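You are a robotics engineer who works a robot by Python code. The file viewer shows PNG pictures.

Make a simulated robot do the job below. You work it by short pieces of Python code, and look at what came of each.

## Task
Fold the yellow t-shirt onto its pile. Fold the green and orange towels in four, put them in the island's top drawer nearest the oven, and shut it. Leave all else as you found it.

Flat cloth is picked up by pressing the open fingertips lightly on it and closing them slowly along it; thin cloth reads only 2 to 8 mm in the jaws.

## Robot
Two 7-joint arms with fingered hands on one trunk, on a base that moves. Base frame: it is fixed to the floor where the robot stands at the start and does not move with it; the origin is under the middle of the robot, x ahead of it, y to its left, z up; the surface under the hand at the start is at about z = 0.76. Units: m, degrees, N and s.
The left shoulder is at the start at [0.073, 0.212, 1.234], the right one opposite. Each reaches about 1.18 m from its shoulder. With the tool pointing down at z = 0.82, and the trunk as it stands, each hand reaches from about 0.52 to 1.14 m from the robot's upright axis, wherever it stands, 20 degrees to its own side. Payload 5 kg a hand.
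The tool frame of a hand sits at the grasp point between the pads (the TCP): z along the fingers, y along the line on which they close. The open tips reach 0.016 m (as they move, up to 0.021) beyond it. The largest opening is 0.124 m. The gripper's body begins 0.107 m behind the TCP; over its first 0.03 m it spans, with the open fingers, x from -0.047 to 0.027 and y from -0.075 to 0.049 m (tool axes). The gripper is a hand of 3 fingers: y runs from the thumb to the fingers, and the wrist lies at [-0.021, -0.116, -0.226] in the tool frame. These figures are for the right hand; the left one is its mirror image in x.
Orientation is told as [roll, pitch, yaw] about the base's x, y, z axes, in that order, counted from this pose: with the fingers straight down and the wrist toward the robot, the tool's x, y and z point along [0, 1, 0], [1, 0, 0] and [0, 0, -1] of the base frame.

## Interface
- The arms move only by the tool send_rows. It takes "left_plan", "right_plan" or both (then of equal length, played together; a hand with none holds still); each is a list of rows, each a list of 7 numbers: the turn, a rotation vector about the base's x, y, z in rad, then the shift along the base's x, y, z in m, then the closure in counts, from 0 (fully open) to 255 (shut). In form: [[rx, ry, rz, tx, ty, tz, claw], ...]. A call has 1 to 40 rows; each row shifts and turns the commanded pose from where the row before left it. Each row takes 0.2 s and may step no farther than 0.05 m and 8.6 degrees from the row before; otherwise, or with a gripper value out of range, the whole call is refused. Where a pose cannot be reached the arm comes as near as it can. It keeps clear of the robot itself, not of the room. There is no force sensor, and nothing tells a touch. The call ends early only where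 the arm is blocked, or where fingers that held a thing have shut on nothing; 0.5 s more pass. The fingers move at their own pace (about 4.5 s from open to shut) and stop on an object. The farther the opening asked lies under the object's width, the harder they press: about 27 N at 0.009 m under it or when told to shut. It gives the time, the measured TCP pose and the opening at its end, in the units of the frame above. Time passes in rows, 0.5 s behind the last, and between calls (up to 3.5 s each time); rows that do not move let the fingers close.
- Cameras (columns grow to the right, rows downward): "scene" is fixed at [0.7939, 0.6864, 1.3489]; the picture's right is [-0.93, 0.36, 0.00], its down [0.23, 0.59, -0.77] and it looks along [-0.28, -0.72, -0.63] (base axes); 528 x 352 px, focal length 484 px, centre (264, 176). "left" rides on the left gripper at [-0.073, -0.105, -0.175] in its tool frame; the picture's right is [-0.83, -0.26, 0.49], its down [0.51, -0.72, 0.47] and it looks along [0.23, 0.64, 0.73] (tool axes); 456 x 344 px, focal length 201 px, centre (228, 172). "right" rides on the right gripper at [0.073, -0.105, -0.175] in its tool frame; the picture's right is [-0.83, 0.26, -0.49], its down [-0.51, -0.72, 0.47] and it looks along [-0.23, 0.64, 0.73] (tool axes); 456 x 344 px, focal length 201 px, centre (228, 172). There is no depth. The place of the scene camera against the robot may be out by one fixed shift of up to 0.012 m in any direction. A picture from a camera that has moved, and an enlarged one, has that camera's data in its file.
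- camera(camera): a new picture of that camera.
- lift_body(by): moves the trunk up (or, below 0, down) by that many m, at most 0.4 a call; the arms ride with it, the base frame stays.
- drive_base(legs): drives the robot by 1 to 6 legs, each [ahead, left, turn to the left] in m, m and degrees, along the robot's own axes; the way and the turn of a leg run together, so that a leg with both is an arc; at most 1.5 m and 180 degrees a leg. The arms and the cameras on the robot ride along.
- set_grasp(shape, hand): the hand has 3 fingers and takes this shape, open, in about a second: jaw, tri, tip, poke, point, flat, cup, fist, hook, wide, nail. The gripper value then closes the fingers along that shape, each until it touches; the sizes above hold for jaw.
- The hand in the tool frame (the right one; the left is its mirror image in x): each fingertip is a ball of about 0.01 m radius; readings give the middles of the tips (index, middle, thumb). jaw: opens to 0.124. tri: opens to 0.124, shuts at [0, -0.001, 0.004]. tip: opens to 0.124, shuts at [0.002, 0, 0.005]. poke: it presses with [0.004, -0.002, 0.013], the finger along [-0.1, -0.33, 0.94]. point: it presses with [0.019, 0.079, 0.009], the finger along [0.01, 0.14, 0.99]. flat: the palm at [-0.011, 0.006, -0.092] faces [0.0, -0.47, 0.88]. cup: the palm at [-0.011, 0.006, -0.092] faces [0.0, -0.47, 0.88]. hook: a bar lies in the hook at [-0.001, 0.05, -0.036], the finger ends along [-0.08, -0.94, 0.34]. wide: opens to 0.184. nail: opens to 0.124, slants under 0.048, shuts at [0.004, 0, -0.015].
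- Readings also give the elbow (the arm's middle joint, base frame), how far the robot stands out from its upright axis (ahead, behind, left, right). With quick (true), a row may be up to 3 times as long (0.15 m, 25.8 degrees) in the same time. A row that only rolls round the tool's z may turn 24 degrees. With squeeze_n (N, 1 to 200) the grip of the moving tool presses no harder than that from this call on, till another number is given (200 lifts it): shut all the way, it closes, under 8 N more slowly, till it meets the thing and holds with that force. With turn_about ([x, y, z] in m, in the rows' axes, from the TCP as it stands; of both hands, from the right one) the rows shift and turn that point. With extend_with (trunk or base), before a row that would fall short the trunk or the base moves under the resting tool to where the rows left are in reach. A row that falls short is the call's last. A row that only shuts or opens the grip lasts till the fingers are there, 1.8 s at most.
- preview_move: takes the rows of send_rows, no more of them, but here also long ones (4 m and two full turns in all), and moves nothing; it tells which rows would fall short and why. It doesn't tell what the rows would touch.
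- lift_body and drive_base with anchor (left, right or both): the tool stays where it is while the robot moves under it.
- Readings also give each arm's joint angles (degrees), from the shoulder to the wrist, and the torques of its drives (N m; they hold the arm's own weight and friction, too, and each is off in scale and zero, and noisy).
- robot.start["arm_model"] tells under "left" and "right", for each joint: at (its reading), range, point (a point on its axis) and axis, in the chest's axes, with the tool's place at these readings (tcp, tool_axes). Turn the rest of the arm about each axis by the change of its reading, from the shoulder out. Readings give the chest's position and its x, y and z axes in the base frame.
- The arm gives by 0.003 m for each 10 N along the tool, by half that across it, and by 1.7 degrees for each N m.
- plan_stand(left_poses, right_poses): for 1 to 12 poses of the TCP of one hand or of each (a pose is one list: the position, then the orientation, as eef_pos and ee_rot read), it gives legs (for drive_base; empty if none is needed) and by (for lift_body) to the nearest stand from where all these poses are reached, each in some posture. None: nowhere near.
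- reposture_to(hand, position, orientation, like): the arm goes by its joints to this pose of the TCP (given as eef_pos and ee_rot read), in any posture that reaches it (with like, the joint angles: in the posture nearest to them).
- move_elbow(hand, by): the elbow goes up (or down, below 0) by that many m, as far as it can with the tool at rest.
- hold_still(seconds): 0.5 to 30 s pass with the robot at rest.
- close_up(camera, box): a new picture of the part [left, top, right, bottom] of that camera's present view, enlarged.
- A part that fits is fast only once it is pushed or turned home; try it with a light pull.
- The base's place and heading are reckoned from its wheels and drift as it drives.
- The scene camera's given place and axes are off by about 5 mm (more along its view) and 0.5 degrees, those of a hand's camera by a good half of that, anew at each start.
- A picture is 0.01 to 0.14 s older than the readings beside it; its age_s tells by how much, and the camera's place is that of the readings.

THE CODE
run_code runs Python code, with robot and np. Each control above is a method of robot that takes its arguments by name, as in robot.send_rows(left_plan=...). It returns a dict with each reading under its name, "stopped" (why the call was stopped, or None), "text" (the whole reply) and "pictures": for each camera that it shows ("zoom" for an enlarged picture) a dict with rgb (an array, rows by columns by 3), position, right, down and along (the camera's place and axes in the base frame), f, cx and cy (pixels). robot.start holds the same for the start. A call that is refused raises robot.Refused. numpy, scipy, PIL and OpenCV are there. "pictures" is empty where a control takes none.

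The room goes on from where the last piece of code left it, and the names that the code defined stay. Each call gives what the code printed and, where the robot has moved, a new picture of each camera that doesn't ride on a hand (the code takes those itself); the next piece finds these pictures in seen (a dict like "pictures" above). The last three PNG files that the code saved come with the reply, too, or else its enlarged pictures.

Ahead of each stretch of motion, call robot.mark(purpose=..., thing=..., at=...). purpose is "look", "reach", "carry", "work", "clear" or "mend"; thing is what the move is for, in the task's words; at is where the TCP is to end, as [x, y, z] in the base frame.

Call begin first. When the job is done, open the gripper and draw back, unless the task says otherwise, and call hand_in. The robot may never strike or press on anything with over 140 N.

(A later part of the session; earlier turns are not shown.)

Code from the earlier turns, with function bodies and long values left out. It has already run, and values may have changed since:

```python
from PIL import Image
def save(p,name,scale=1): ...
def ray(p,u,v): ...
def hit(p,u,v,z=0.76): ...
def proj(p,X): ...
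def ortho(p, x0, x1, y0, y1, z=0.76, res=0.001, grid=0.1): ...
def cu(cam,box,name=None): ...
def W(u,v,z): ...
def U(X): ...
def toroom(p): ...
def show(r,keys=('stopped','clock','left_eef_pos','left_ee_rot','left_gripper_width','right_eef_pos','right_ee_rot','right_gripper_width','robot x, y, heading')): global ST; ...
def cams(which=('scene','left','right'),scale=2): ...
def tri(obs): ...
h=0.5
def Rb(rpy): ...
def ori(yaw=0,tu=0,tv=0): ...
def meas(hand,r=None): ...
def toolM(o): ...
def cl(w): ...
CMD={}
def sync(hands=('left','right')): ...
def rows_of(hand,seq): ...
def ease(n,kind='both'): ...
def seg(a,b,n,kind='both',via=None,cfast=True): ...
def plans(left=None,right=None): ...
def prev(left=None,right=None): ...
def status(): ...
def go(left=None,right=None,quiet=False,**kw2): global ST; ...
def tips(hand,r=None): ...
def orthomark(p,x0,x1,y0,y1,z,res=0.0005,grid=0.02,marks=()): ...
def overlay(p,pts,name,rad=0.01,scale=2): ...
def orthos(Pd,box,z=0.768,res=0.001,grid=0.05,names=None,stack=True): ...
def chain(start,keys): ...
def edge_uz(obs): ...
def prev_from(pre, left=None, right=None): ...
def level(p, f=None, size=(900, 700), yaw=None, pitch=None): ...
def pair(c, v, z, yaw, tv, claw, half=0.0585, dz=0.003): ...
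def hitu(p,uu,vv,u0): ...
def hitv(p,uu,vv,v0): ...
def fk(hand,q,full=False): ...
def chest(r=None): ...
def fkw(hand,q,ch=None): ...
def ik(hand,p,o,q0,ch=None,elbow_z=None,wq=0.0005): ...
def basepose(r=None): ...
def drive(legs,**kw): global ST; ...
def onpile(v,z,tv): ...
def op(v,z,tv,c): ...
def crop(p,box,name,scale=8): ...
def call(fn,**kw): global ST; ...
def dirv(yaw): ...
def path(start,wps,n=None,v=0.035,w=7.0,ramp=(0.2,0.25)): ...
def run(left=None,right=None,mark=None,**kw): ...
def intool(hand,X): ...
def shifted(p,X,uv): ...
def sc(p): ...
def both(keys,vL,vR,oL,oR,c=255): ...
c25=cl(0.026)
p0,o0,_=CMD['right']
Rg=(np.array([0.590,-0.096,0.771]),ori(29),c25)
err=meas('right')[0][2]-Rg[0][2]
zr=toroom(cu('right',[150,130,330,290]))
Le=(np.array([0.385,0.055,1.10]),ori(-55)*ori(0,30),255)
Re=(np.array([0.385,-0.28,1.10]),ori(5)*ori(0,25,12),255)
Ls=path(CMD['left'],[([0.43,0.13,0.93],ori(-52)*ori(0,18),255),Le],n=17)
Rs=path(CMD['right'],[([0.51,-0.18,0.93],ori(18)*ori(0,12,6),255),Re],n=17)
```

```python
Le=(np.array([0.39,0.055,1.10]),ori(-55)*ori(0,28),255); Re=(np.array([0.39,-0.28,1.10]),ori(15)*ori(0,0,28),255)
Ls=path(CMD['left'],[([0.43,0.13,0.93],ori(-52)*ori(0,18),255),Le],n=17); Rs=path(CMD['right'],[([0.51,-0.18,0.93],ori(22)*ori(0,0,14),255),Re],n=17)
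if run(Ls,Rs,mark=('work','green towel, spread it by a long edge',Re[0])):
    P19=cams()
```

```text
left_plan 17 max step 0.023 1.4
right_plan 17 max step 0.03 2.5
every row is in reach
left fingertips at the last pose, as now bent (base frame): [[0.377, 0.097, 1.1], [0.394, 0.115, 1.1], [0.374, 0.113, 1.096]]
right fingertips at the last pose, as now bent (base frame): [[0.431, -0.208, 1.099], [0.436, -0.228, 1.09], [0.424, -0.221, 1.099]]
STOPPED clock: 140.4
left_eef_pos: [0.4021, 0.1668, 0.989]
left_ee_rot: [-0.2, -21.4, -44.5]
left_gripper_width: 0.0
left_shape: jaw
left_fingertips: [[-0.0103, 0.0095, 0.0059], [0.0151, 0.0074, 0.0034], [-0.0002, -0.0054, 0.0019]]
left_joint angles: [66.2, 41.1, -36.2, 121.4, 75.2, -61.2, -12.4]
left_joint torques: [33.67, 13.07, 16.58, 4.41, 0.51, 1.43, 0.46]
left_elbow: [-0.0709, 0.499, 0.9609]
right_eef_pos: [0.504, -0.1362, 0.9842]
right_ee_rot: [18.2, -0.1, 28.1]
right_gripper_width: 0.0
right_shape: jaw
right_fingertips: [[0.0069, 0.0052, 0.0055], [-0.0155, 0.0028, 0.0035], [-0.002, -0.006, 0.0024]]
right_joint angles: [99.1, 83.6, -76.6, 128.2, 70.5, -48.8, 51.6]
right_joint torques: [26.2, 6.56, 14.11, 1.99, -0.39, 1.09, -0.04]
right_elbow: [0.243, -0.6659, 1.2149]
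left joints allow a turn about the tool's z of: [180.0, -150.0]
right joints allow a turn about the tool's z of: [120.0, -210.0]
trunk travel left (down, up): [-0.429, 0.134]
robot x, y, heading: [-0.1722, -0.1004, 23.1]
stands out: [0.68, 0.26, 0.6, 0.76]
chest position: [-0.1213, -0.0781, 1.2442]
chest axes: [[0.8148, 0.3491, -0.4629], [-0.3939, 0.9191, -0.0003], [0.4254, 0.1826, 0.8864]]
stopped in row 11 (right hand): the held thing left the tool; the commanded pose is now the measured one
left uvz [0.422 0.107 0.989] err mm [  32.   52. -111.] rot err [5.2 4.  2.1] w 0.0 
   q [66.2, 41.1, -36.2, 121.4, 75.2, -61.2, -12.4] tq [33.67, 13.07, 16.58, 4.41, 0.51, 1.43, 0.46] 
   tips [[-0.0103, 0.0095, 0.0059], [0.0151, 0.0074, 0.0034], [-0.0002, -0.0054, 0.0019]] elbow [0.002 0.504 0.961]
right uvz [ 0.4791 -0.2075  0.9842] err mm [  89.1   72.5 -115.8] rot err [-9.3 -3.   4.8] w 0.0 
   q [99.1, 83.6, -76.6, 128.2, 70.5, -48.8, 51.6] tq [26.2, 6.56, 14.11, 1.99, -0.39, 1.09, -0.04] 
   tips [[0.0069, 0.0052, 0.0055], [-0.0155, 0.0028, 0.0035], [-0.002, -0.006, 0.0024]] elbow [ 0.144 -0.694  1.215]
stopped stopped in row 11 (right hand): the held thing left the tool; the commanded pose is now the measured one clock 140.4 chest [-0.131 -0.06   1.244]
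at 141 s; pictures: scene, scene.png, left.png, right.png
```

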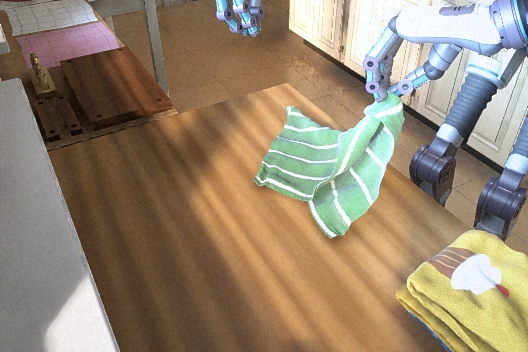

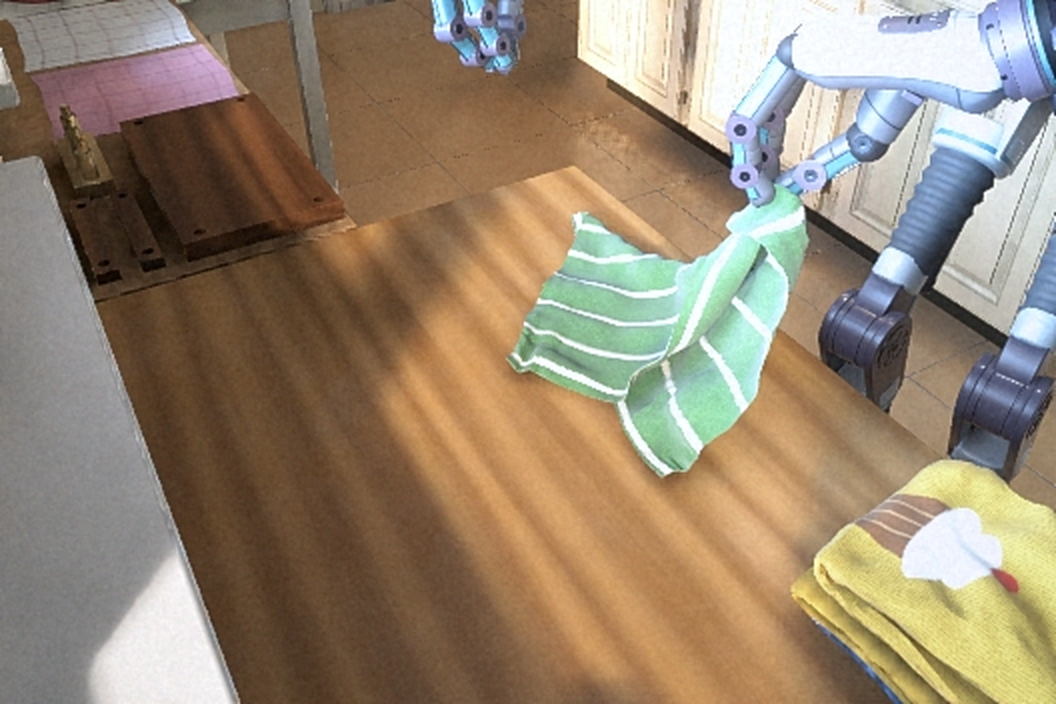

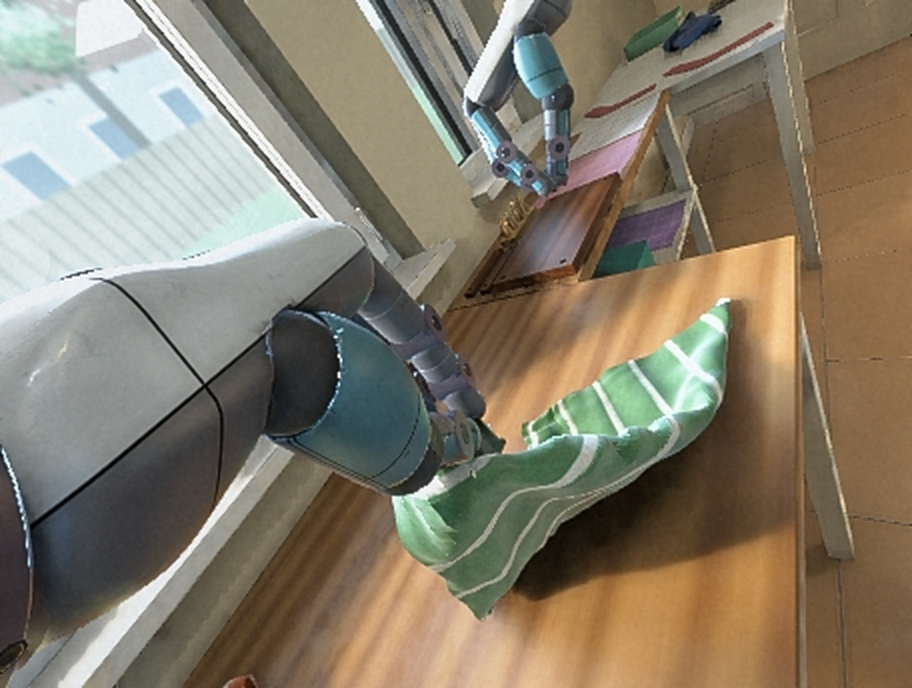

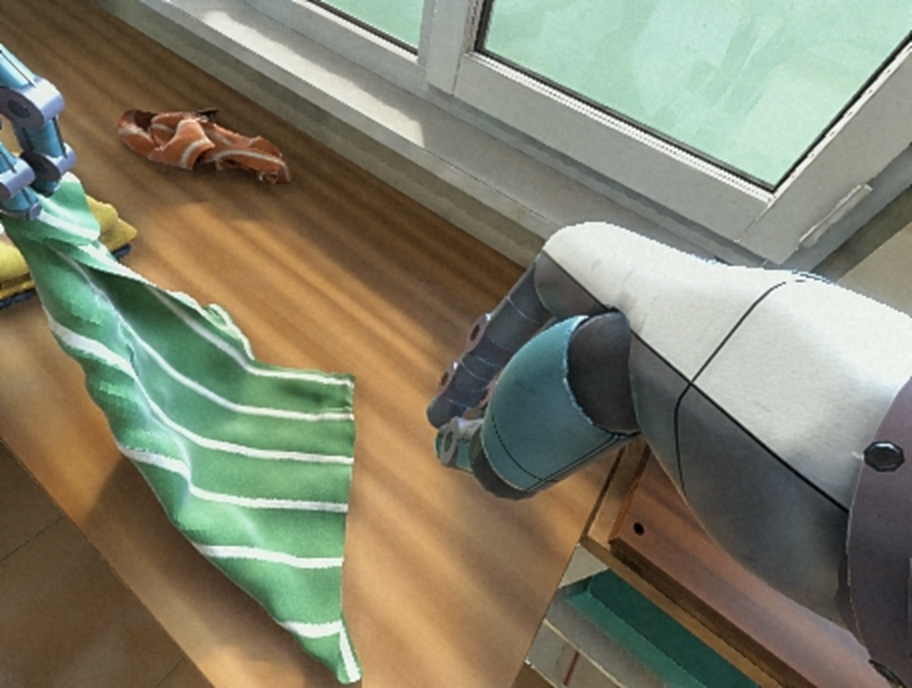

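```python
sync()
R19=toroom(P19['right']); S19=sc(toroom(P19['scene']))
zr=toroom(cu('right',[90,140,230,260])); save(zr,'b.png',2)
zs=sc(toroom(cu('scene',[235,85,415,245])))
print(tri([(R19,353*h,375*h),(S19,507*h,362*h)]))
a=ortho(zs,0.33,0.66,-0.30,0.12,z=0.762,res=0.0007,grid=0.02); b=ortho(R19,0.33,0.66,-0.30,0.12,z=0.760,res=0.0007,grid=0.02)
Image.fromarray(np.hstack([a,b])).save('a.png')
zl=toroom(cu('left',[190,180,290,260])); save(zl,'c.png',2)
```

```text
(array([ 0.57134878, -0.04729224,  0.7644417 ]), [[0.4, -0.1], [0.5, 0.1]])
at 141 s; pictures: b.png, a.png, c.png
```

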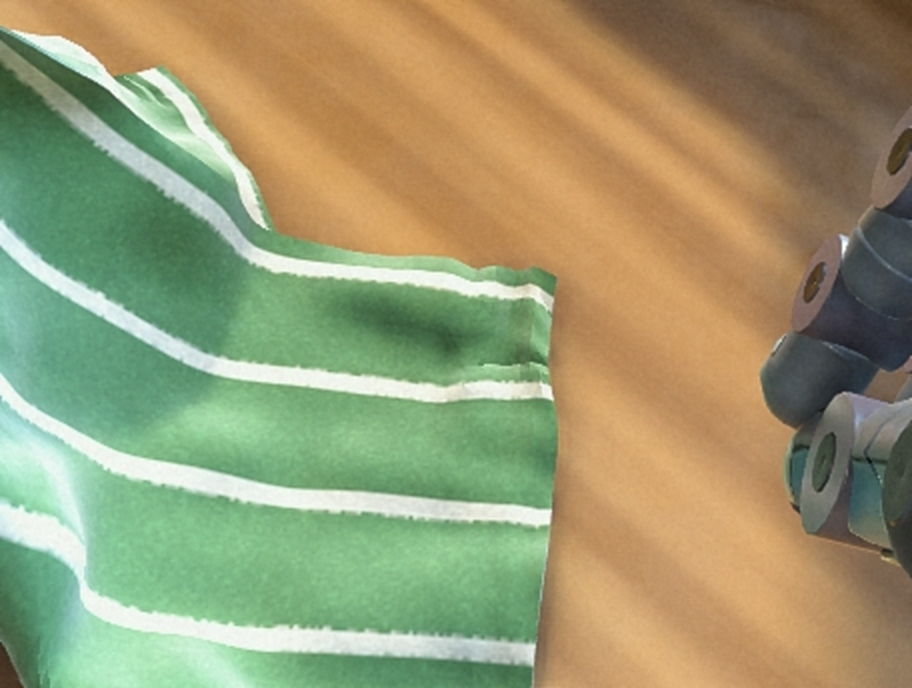

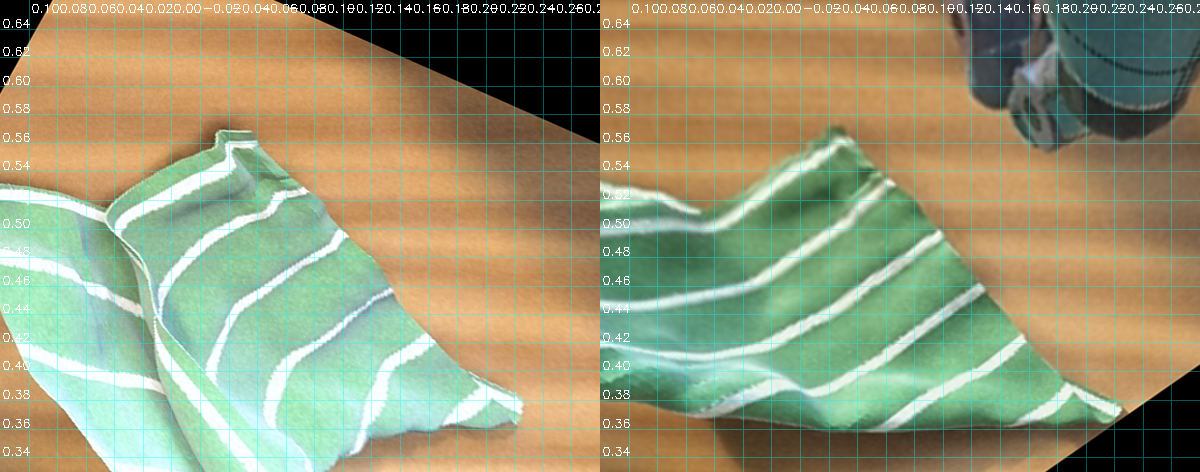

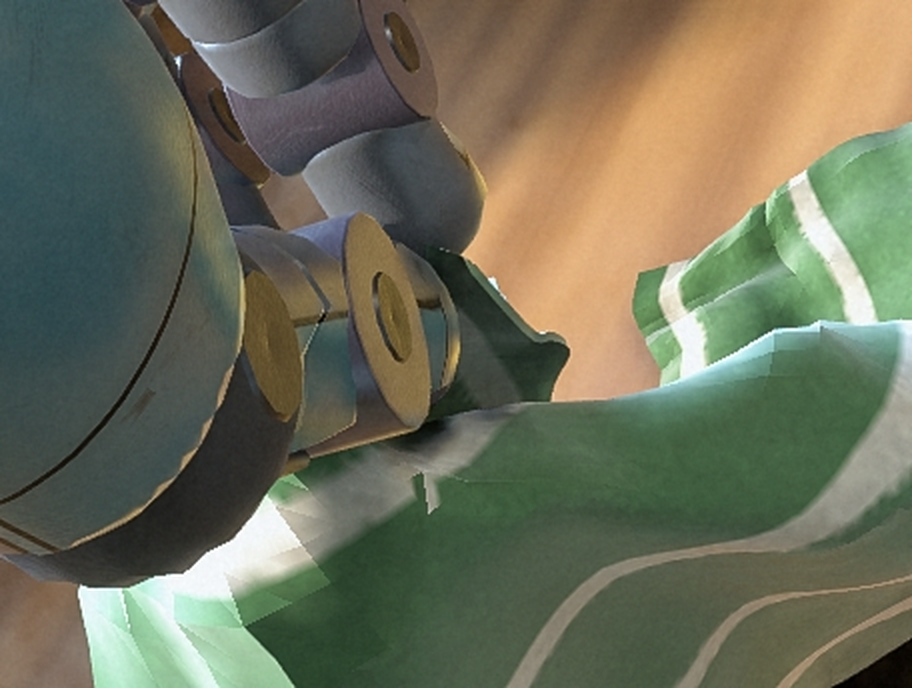

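```python
c38=cl(0.038)
Rg=(np.array([0.544,-0.043,0.771]),ori(40),c38)
Rs=path(CMD['right'],[([0.54,-0.06,0.85],ori(38,0,3),c38),Rg],v=0.03)
if run(None,Rs,mark=('mend','green towel, pinch the slipped corner again',Rg[0])):
    zr=toroom(cu('right',[150,130,330,290])); save(zr,'b.png',2)
```

```text
right_plan 12 max step 0.03 3.9
every row is in reach
right fingertips at the last pose, as now bent (base frame): [[0.541, 0.046, 0.766], [0.559, 0.028, 0.767], [0.539, 0.028, 0.769]]
left uvz [0.4207 0.1067 0.9897] err mm [-1.3 -0.3  0.7] rot err [ 0.1 -0.1  0. ] w 0.0 
   q [66.1, 41.2, -36.3, 121.3, 75.2, -61.1, -12.5] tq [32.9, 13.61, 16.49, 4.32, 0.35, 1.59, 0.4] 
   tips [[-0.0103, 0.0095, 0.0059], [0.0151, 0.0074, 0.0034], [-0.0002, -0.0054, 0.0019]] elbow [0.001 0.503 0.962]
right uvz [ 0.5436 -0.0432  0.7731] err mm [-0.4 -0.2  2.1] rot err [-0.1 -0.2  0.1] w 0.0386 
   q [91.1, 52.8, -86.5, 108.9, 43.6, -49.2, 44.1] tq [37.49, 4.45, 12.54, 6.98, -0.41, 0.68, -0.05] 
   tips [[0.0081, 0.0276, 0.0059], [-0.0154, 0.0282, 0.0053], [0.0001, -0.0299, 0.0032]] elbow [ 0.307 -0.535  1.097]
stopped None clock 143.6 chest [-0.133 -0.06   1.245]
at 144 s; pictures: scene, b.png
```

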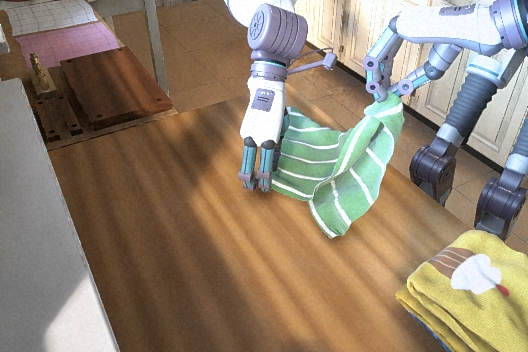

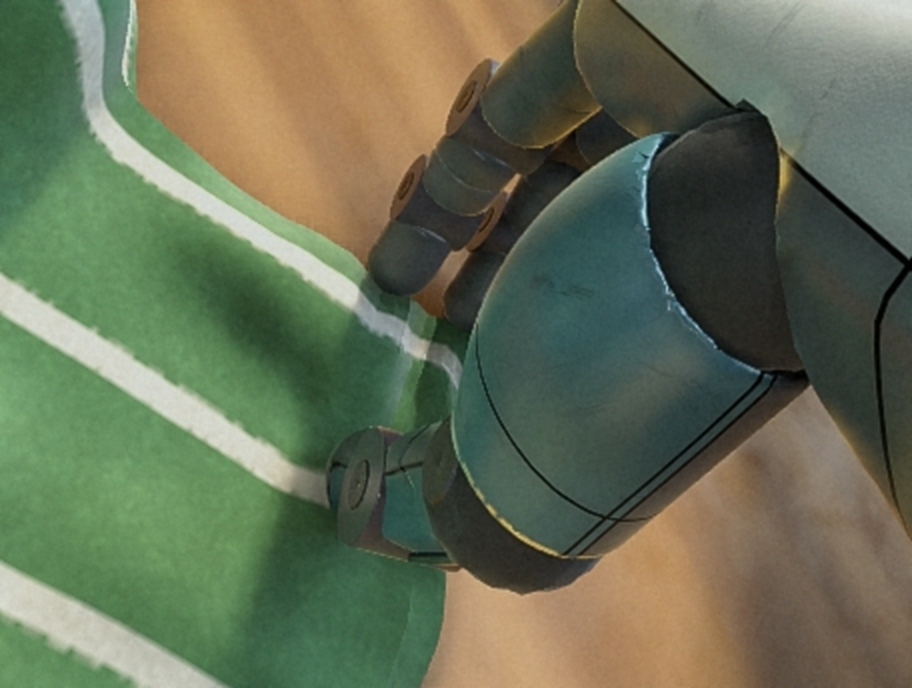

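```python
Rc=(Rg[0]-0.022*dirv(40),ori(40),255)
Ru=(Rc[0]+[-0.004,-0.018,0.06],ori(36,0,4),255)
go(None,seg(Rg,Rc,8,'lin',cfast=False)+[Rc,Rc]+seg(Rc,Ru,5,'in'))
zr=toroom(cu('right',[150,130,330,290])); save(zr,'b.png',2)
zs=cu('scene',[215,115,335,205]); save(zs,'a.png',2)
```

```text
left uvz [0.4211 0.1066 0.9894] err mm [-0.9 -0.4  0.4] rot err [0. 0. 0.] w 0.0 
   q [66.1, 41.2, -36.3, 121.3, 75.3, -61.2, -12.5] tq [34.18, 13.33, 16.46, 4.66, 0.31, 1.44, 0.49] 
   tips [[-0.0103, 0.0095, 0.0059], [0.0151, 0.0074, 0.0034], [-0.0002, -0.0054, 0.0019]] elbow [0.001 0.503 0.961]
right uvz [ 0.5223 -0.0759  0.8316] err mm [-0.8 -0.8  0.6] rot err [0.2 0.1 0.2] w 0.0031 
   q [92.1, 60.3, -83.6, 117.1, 45.5, -49.9, 48.6] tq [38.37, 5.25, 14.73, 8.76, -0.59, 0.88, -0.01] 
   tips [[0.0074, 0.0124, 0.0047], [-0.0165, 0.0075, 0.003], [0.0028, -0.0046, 0.0019]] elbow [ 0.277 -0.582  1.124]
stopped None clock 147.6 chest [-0.133 -0.061  1.245]
at 148 s; pictures: scene, b.png, a.png
```

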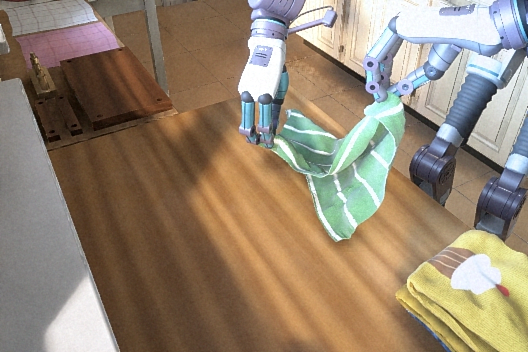

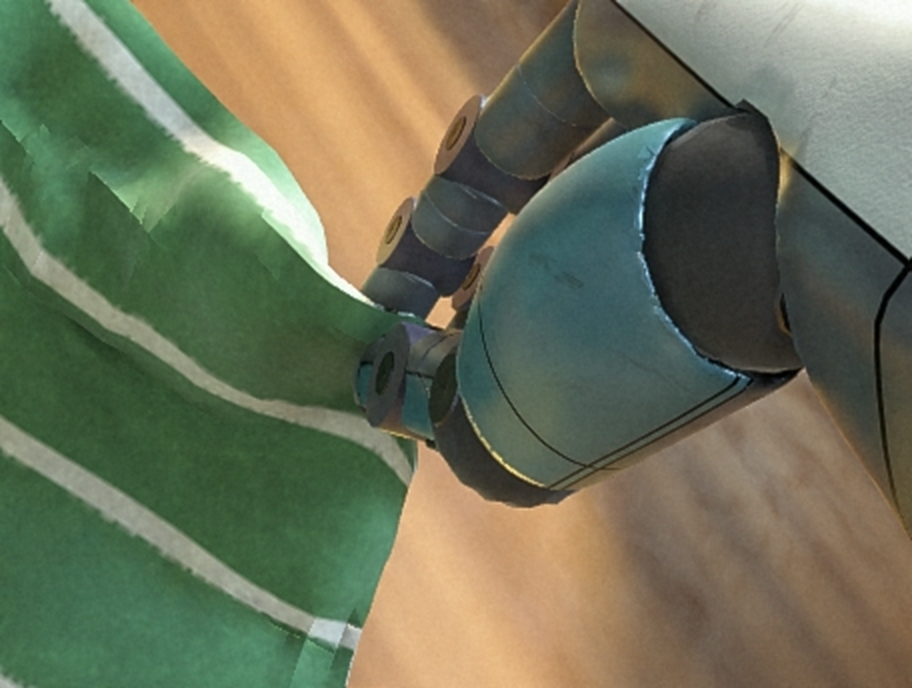

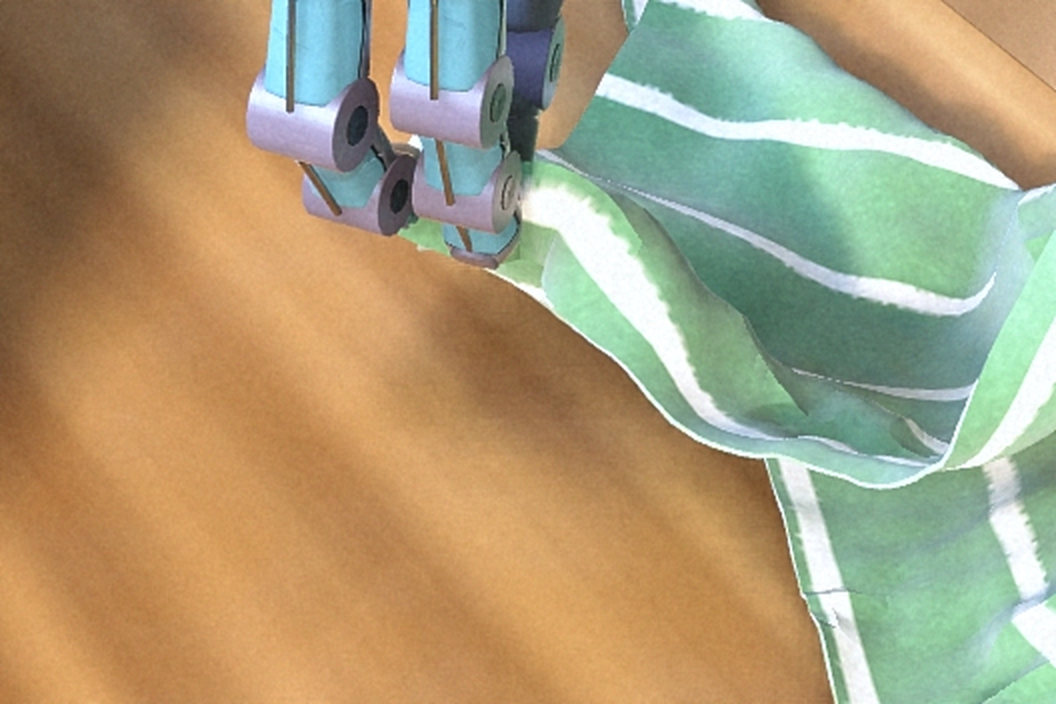

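```python
Le=(np.array([0.39,0.055,1.10]),ori(-55)*ori(0,28),255); Re=(np.array([0.39,-0.278,1.10]),ori(15)*ori(0,0,28),255)
Ls=path(CMD['left'],[Le],n=16); Rs=path(CMD['right'],[([0.47,-0.17,0.97],ori(26)*ori(0,0,15),255),Re],n=16)
print(max(np.linalg.norm(a[0]-b[0]) for a,b in zip(Ls,Rs)))
if run(Ls,Rs,mark=('work','green towel, spread it by a long edge',Re[0])):
    P19=cams()
```

```text
0.333
left_plan 16 max step 0.01 0.5
right_plan 16 max step 0.028 2.5
every row is in reach
left fingertips at the last pose, as now bent (base frame): [[0.377, 0.096, 1.101], [0.395, 0.114, 1.101], [0.375, 0.114, 1.096]]
right fingertips at the last pose, as now bent (base frame): [[0.434, -0.206, 1.099], [0.437, -0.228, 1.09], [0.42, -0.219, 1.1]]
left uvz [0.3895 0.0547 1.101 ] err mm [-0.5 -0.3  1. ] rot err [ 0.1 -0.1  0. ] w 0.0002 
   q [72.2, 38.1, -33.4, 128.5, 76.5, -63.2, -2.6] tq [32.91, 11.93, 15.02, 1.52, -0.12, 1.51, 0.4] 
   tips [[-0.0103, 0.0095, 0.0059], [0.0151, 0.0074, 0.0034], [-0.0002, -0.0054, 0.0019]] elbow [0.043 0.495 0.98 ]
right uvz [ 0.3893 -0.2783  1.101 ] err mm [-0.7 -0.3  1. ] rot err [ 0.  -0.1 -0. ] w 0.0031 
   q [105.6, 103.1, -71.3, 136.3, 95.3, -47.8, 43.8] tq [11.02, 3.78, 12.43, -3.34, -0.07, 1.17, -0.02] 
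   tips [[0.0074, 0.0124, 0.0047], [-0.0165, 0.0075, 0.003], [0.0028, -0.0046, 0.0019]] elbow [-0.008 -0.737  1.262]
stopped None clock 151.7 chest [-0.132 -0.06   1.245]
at 153 s; pictures: scene, scene.png, left.png, right.png
```

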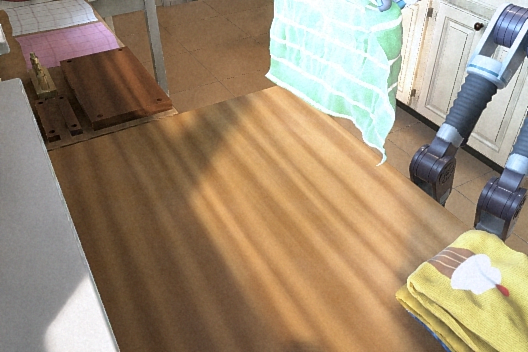

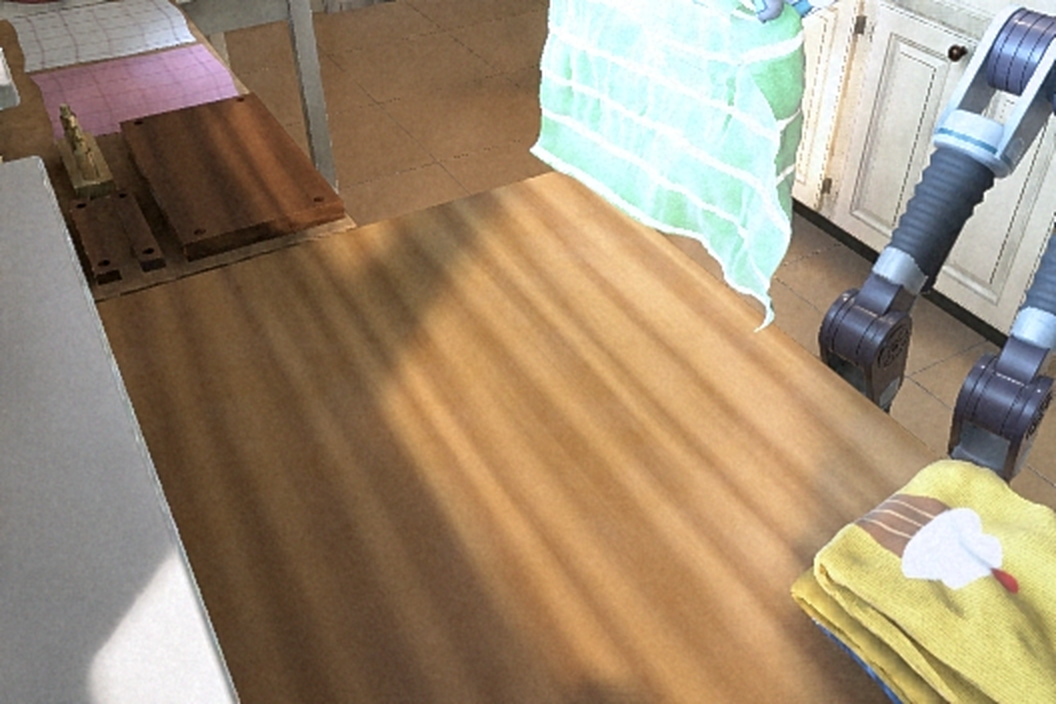

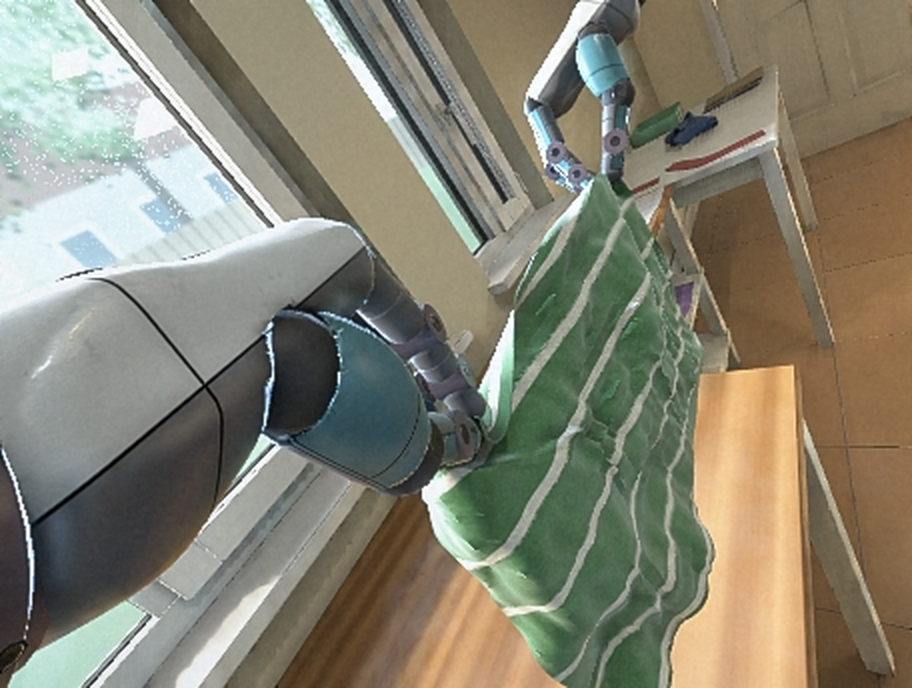

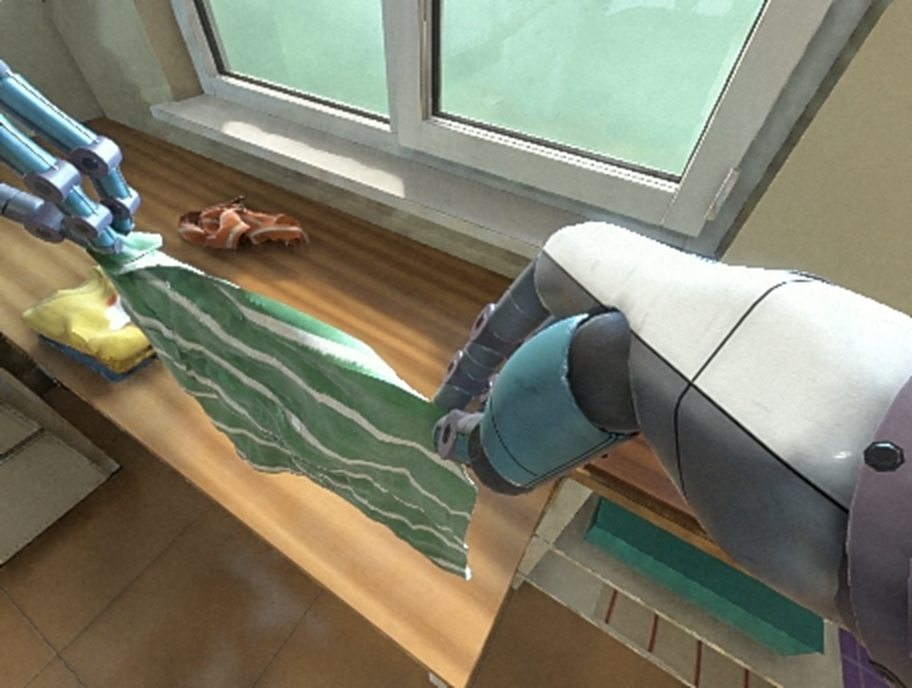

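```python
R19=toroom(P19['right']); S19=sc(toroom(P19['scene'])); L19=toroom(P19['left'])
print('D',tri([(R19,468*h,578*h),(S19,531*h,152*h)]))
for u_ in(0.38,0.40,0.42): print('C',hitu(S19,757*h,331*h,u_).round(3))
zr=toroom(cu('right',[20,90,140,190])); save(zr,'b.png',2)
zs=sc(toroom(cu('scene',[240,0,440,175]))); zs['rgb']=(255*(zs['rgb']/255.)**4).astype(np.uint8); save(zs,'a.png',2)
zl=toroom(cu('left',[190,70,370,290])); save(zl,'c.png',2)
```

```text
D (array([ 0.39294541, -0.30960168,  0.81410511]), [[2.3, -1.3], [2.4, 0.4]])
C [0.38  0.07  0.808]
C [0.4   0.089 0.829]
C [0.42  0.108 0.85 ]
at 153 s; pictures: b.png, a.png, c.png
```

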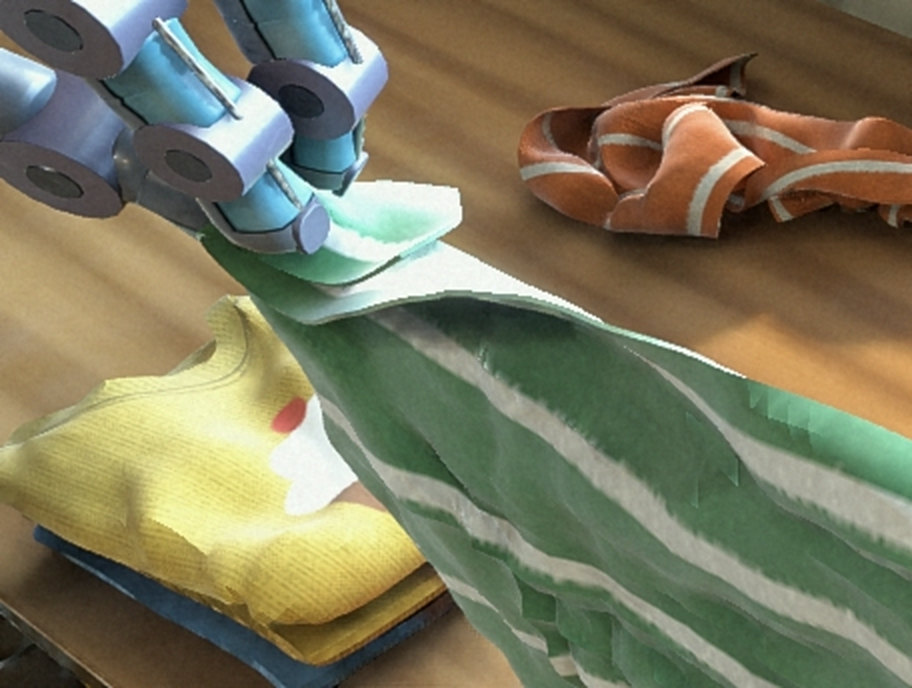

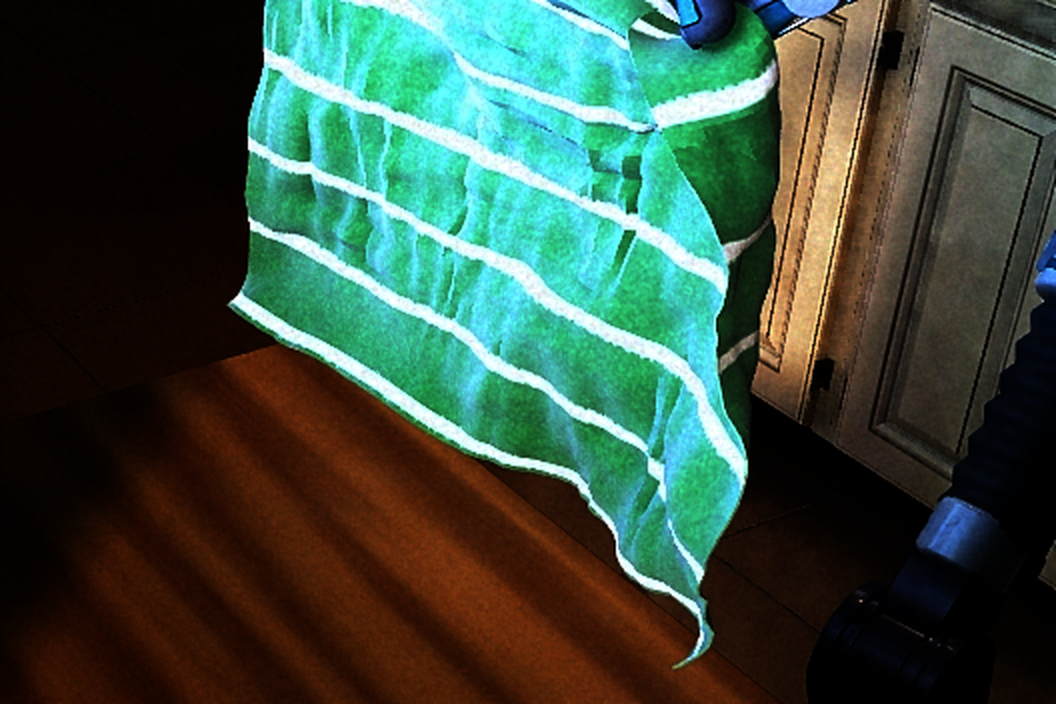

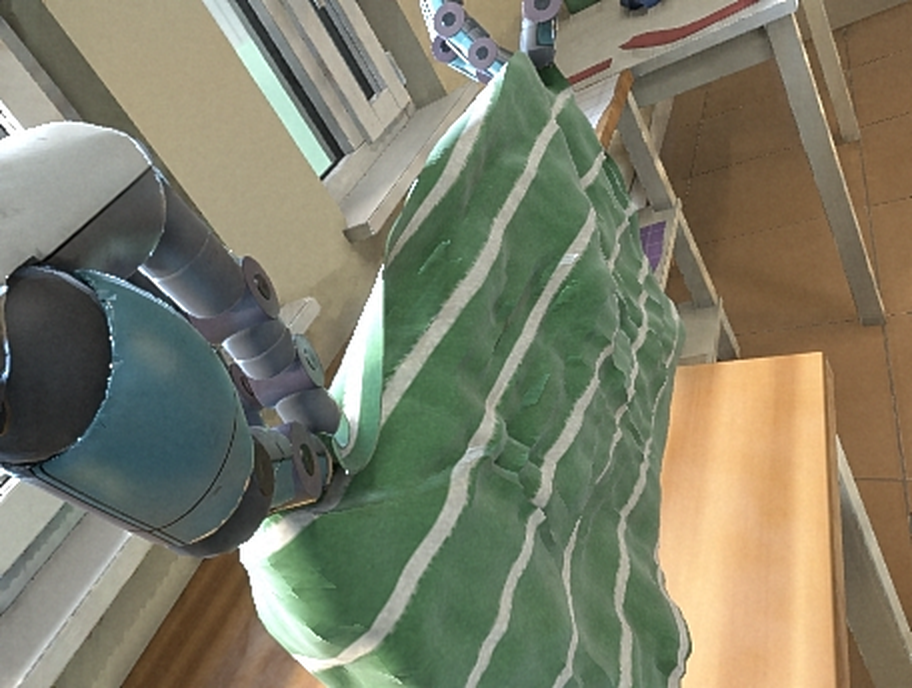

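```python
keys=[(0.392,1.085,28),(0.415,1.03,25),(0.48,0.965,20),(0.56,0.90,14),(0.635,0.852,10)]
Lw=[([k[0],0.098,k[1]+0.003],ori(-55)*ori(0,k[2]),255) for k in keys]
Rw=[([k[0],-0.278,k[1]-0.003],ori(15*k[2]/28)*ori(0,0,k[2]),255) for k in keys]
Ls=path(CMD['left'],Lw[:1],n=4,ramp=(0.3,0.01)); Rs=path(CMD['right'],Rw[:1],n=4,ramp=(0.3,0.01))
Ls+=path(Ls[-1],Lw[1:],n=16,ramp=(0.1,0.3)); Rs+=path(Rs[-1],Rw[1:],n=16,ramp=(0.1,0.3))
if run(Ls,Rs,mark=('work','green towel, lay down the first half',Rw[-1][0])):
    P20=cams()
```

```text
left_plan 20 max step 0.026 1.5
right_plan 20 max step 0.026 1.7
every row is in reach
left fingertips at the last pose, as now bent (base frame): [[0.613, 0.175, 0.852], [0.63, 0.193, 0.853], [0.61, 0.193, 0.853]]
right fingertips at the last pose, as now bent (base frame): [[0.678, -0.172, 0.845], [0.678, -0.197, 0.843], [0.663, -0.183, 0.848]]
left uvz [0.634  0.0933 0.8567] err mm [-1.  -4.7  1.7] rot err [-0.7 -0.   0. ] w 0.0 
   q [79.1, 20.4, -47.0, 78.4, 73.7, -64.0, -34.1] tq [48.48, 15.89, 18.78, 3.74, -2.01, 0.08, -0.12] 
   tips [[-0.0094, 0.0105, 0.0048], [0.0149, 0.01, 0.0049], [0.0001, -0.0058, 0.0023]] elbow [0.155 0.382 0.969]
right uvz [ 0.6334 -0.2731  0.8498] err mm [-1.6  4.9  0.8] rot err [0.5 0.  0.7] w 0.0026 
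   q [94.3, 72.3, -82.5, 105.5, 54.4, -46.0, 58.5] tq [34.45, 16.12, 14.94, -3.74, -2.79, -0.91, -0.4] 
   tips [[0.0074, 0.0124, 0.0047], [-0.0154, 0.0054, 0.0027], [0.0029, -0.0034, 0.0006]] elbow [ 0.215 -0.648  1.168]
stopped None clock 157.3 chest [-0.132 -0.06   1.244]
at 157 s; pictures: scene, scene.png, left.png, right.png
```

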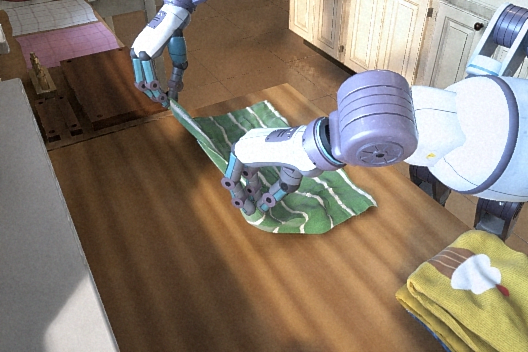

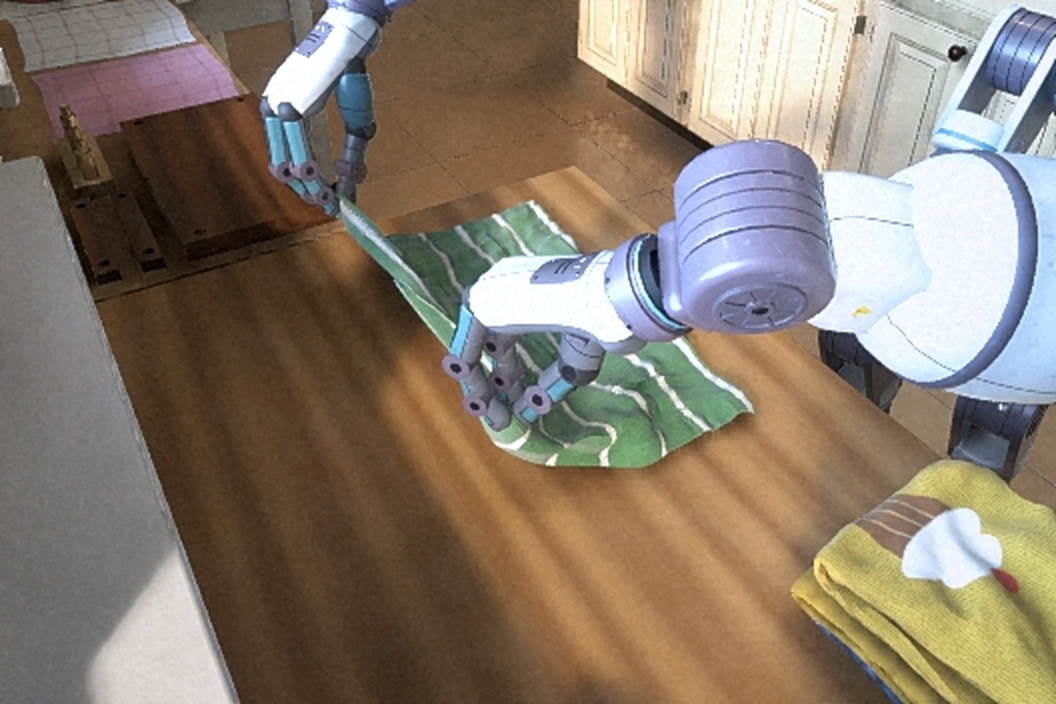

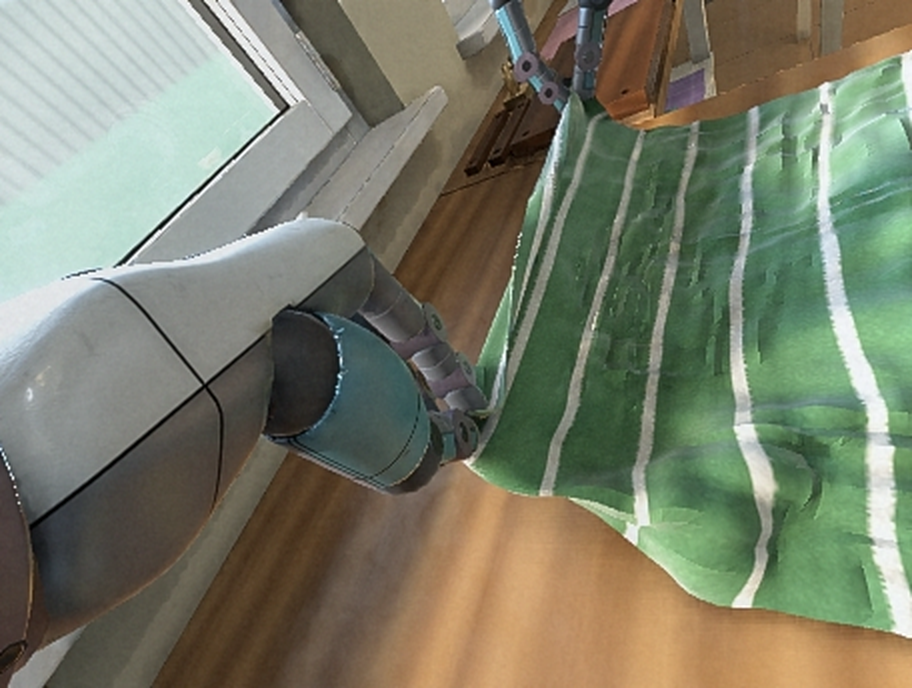

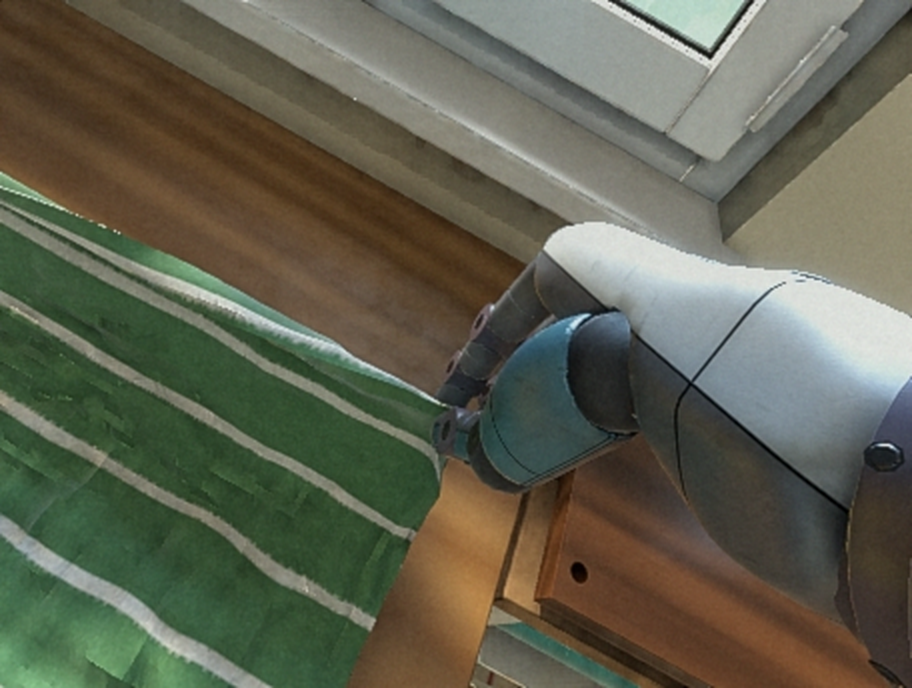

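```python
zs=sc(toroom(cu('scene',[150,80,400,250]))); save(zs,'b.png',2)
Image.fromarray(ortho(zs,0.30,0.70,-0.36,0.2,z=0.762,res=0.0006,grid=0.02)).save('a.png')
S20=sc(toroom(P20['scene']))
print('C',hit(S20,754*h,413*h,0.764).round(3),'D',hit(S20,535*h,200*h,0.764).round(3))
zl=toroom(cu('left',[200,160,300,260])); save(zl,'c.png',2)
```

```text
C [0.416 0.119 0.764] D [ 0.404 -0.292  0.764]
at 157 s; pictures: b.png, a.png, c.png
```

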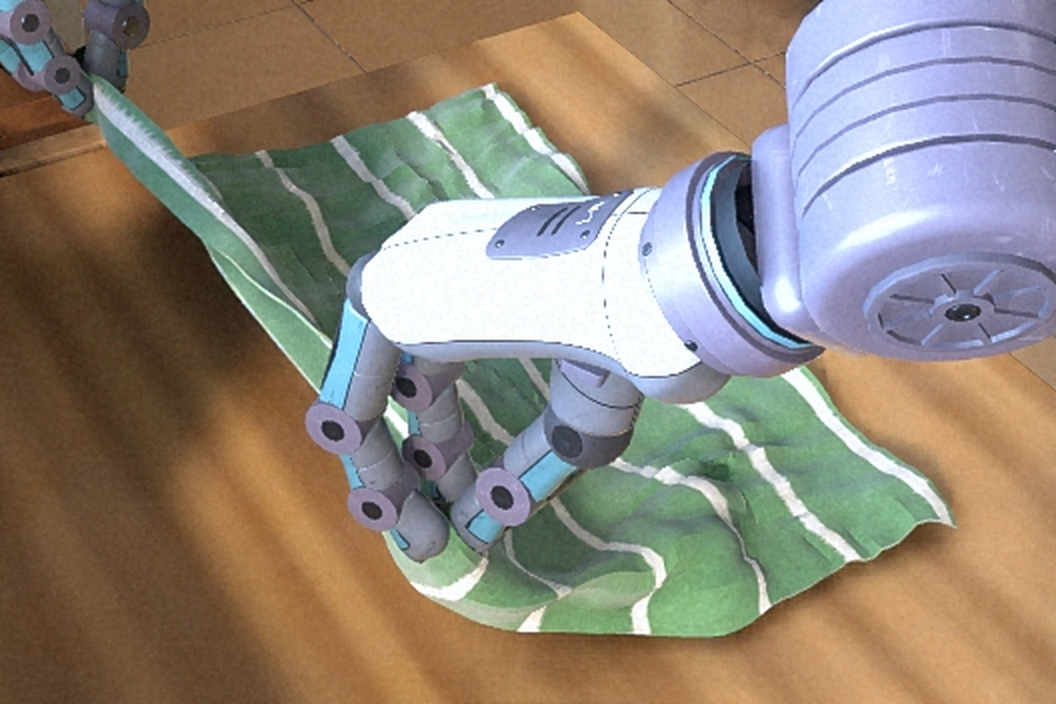

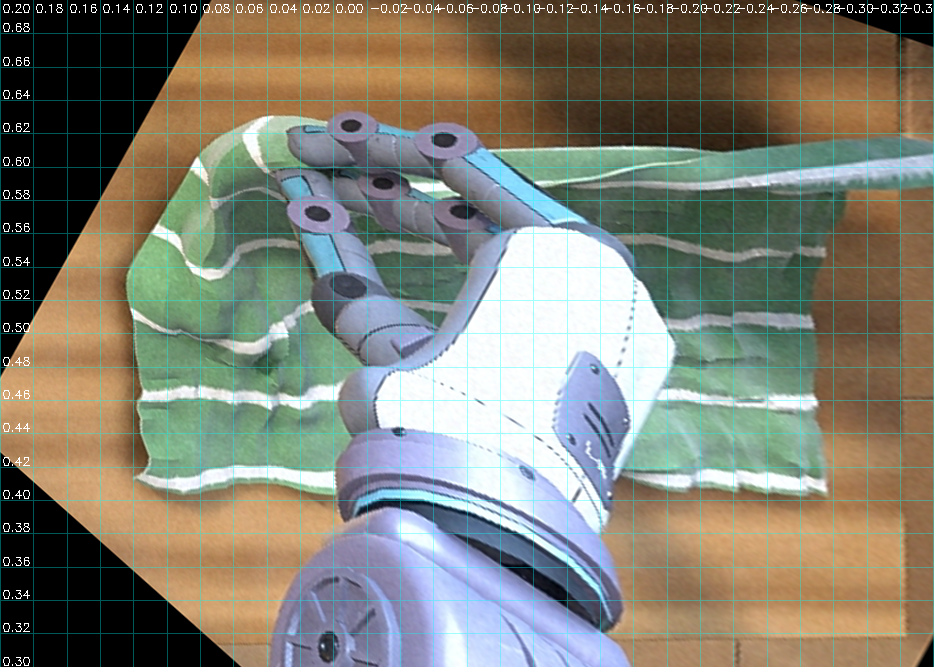

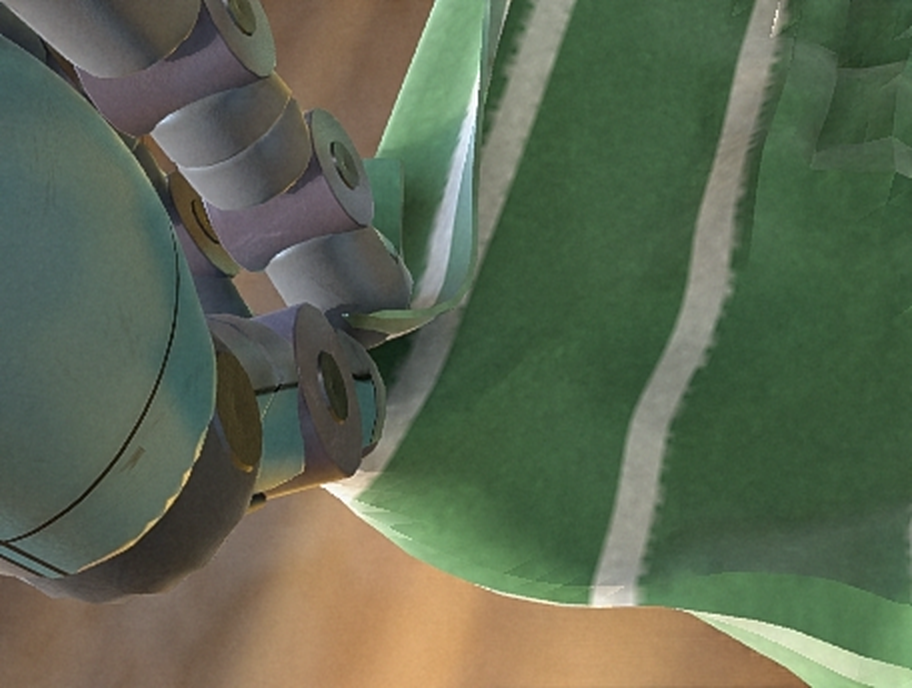

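```python
keys=[(0.61,0.872,0.2),(0.55,0.882,0.45),(0.485,0.866,0.7),(0.442,0.825,0.9),(0.430,0.797,1.0)]
Lw=[([k[0]+0.002,0.096,k[1]+0.002],ori(-55-25*k[2],10+5*k[2]),255) for k in keys]
Rw=[([k[0]-0.002,-0.262,k[1]-0.004],ori(5,18*k[2],10-5*k[2]),255) for k in keys]
Ls=path(CMD['left'],Lw,n=16); Rs=path(CMD['right'],Rw,n=16)
if run(Ls,Rs,mark=('work','green towel, first fold',Rw[-1][0])):
    P21=cams(('left','right'))
    zs=sc(toroom(cu('scene',[190,70,430,250]))); save(zs,'b.png',2)
```

```text
left_plan 16 max step 0.021 4.0
right_plan 16 max step 0.019 2.1
every row is in reach
left fingertips at the last pose, as now bent (base frame): [[0.408, 0.145, 0.793], [0.431, 0.153, 0.799], [0.412, 0.162, 0.798]]
right fingertips at the last pose, as now bent (base frame): [[0.473, -0.187, 0.793], [0.471, -0.212, 0.792], [0.457, -0.196, 0.791]]
left uvz [0.4315 0.0939 0.8002] err mm [-0.5 -2.1  1.2] rot err [-0.2 -0.1  0.1] w 0.0 
   q [67.4, 37.1, -53.3, 109.9, 70.2, -63.5, -46.1] tq [35.68, 14.61, 17.81, 4.0, -0.69, -0.18, 0.22] 
   tips [[-0.0099, 0.0092, 0.0051], [0.0151, 0.0087, 0.0045], [-0.0005, -0.0047, 0.0014]] elbow [0.025 0.475 0.942]
right uvz [ 0.4272 -0.2599  0.7935] err mm [-0.8  2.1  0.5] rot err [ 0.3 -0.2  0.3] w 0.002 
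   q [76.2, 81.2, -91.5, 136.2, -9.2, -61.5, 104.2] tq [18.76, 16.29, 9.66, 7.53, -1.74, -1.1, -0.2] 
   tips [[0.0108, 0.0129, 0.0049], [-0.0156, 0.0039, 0.0012], [0.0038, -0.0036, 0.0015]] elbow [ 0.138 -0.691  1.162]
stopped None clock 160.9 chest [-0.132 -0.06   1.244]
at 161 s; pictures: scene, left.png, right.png, b.png
```

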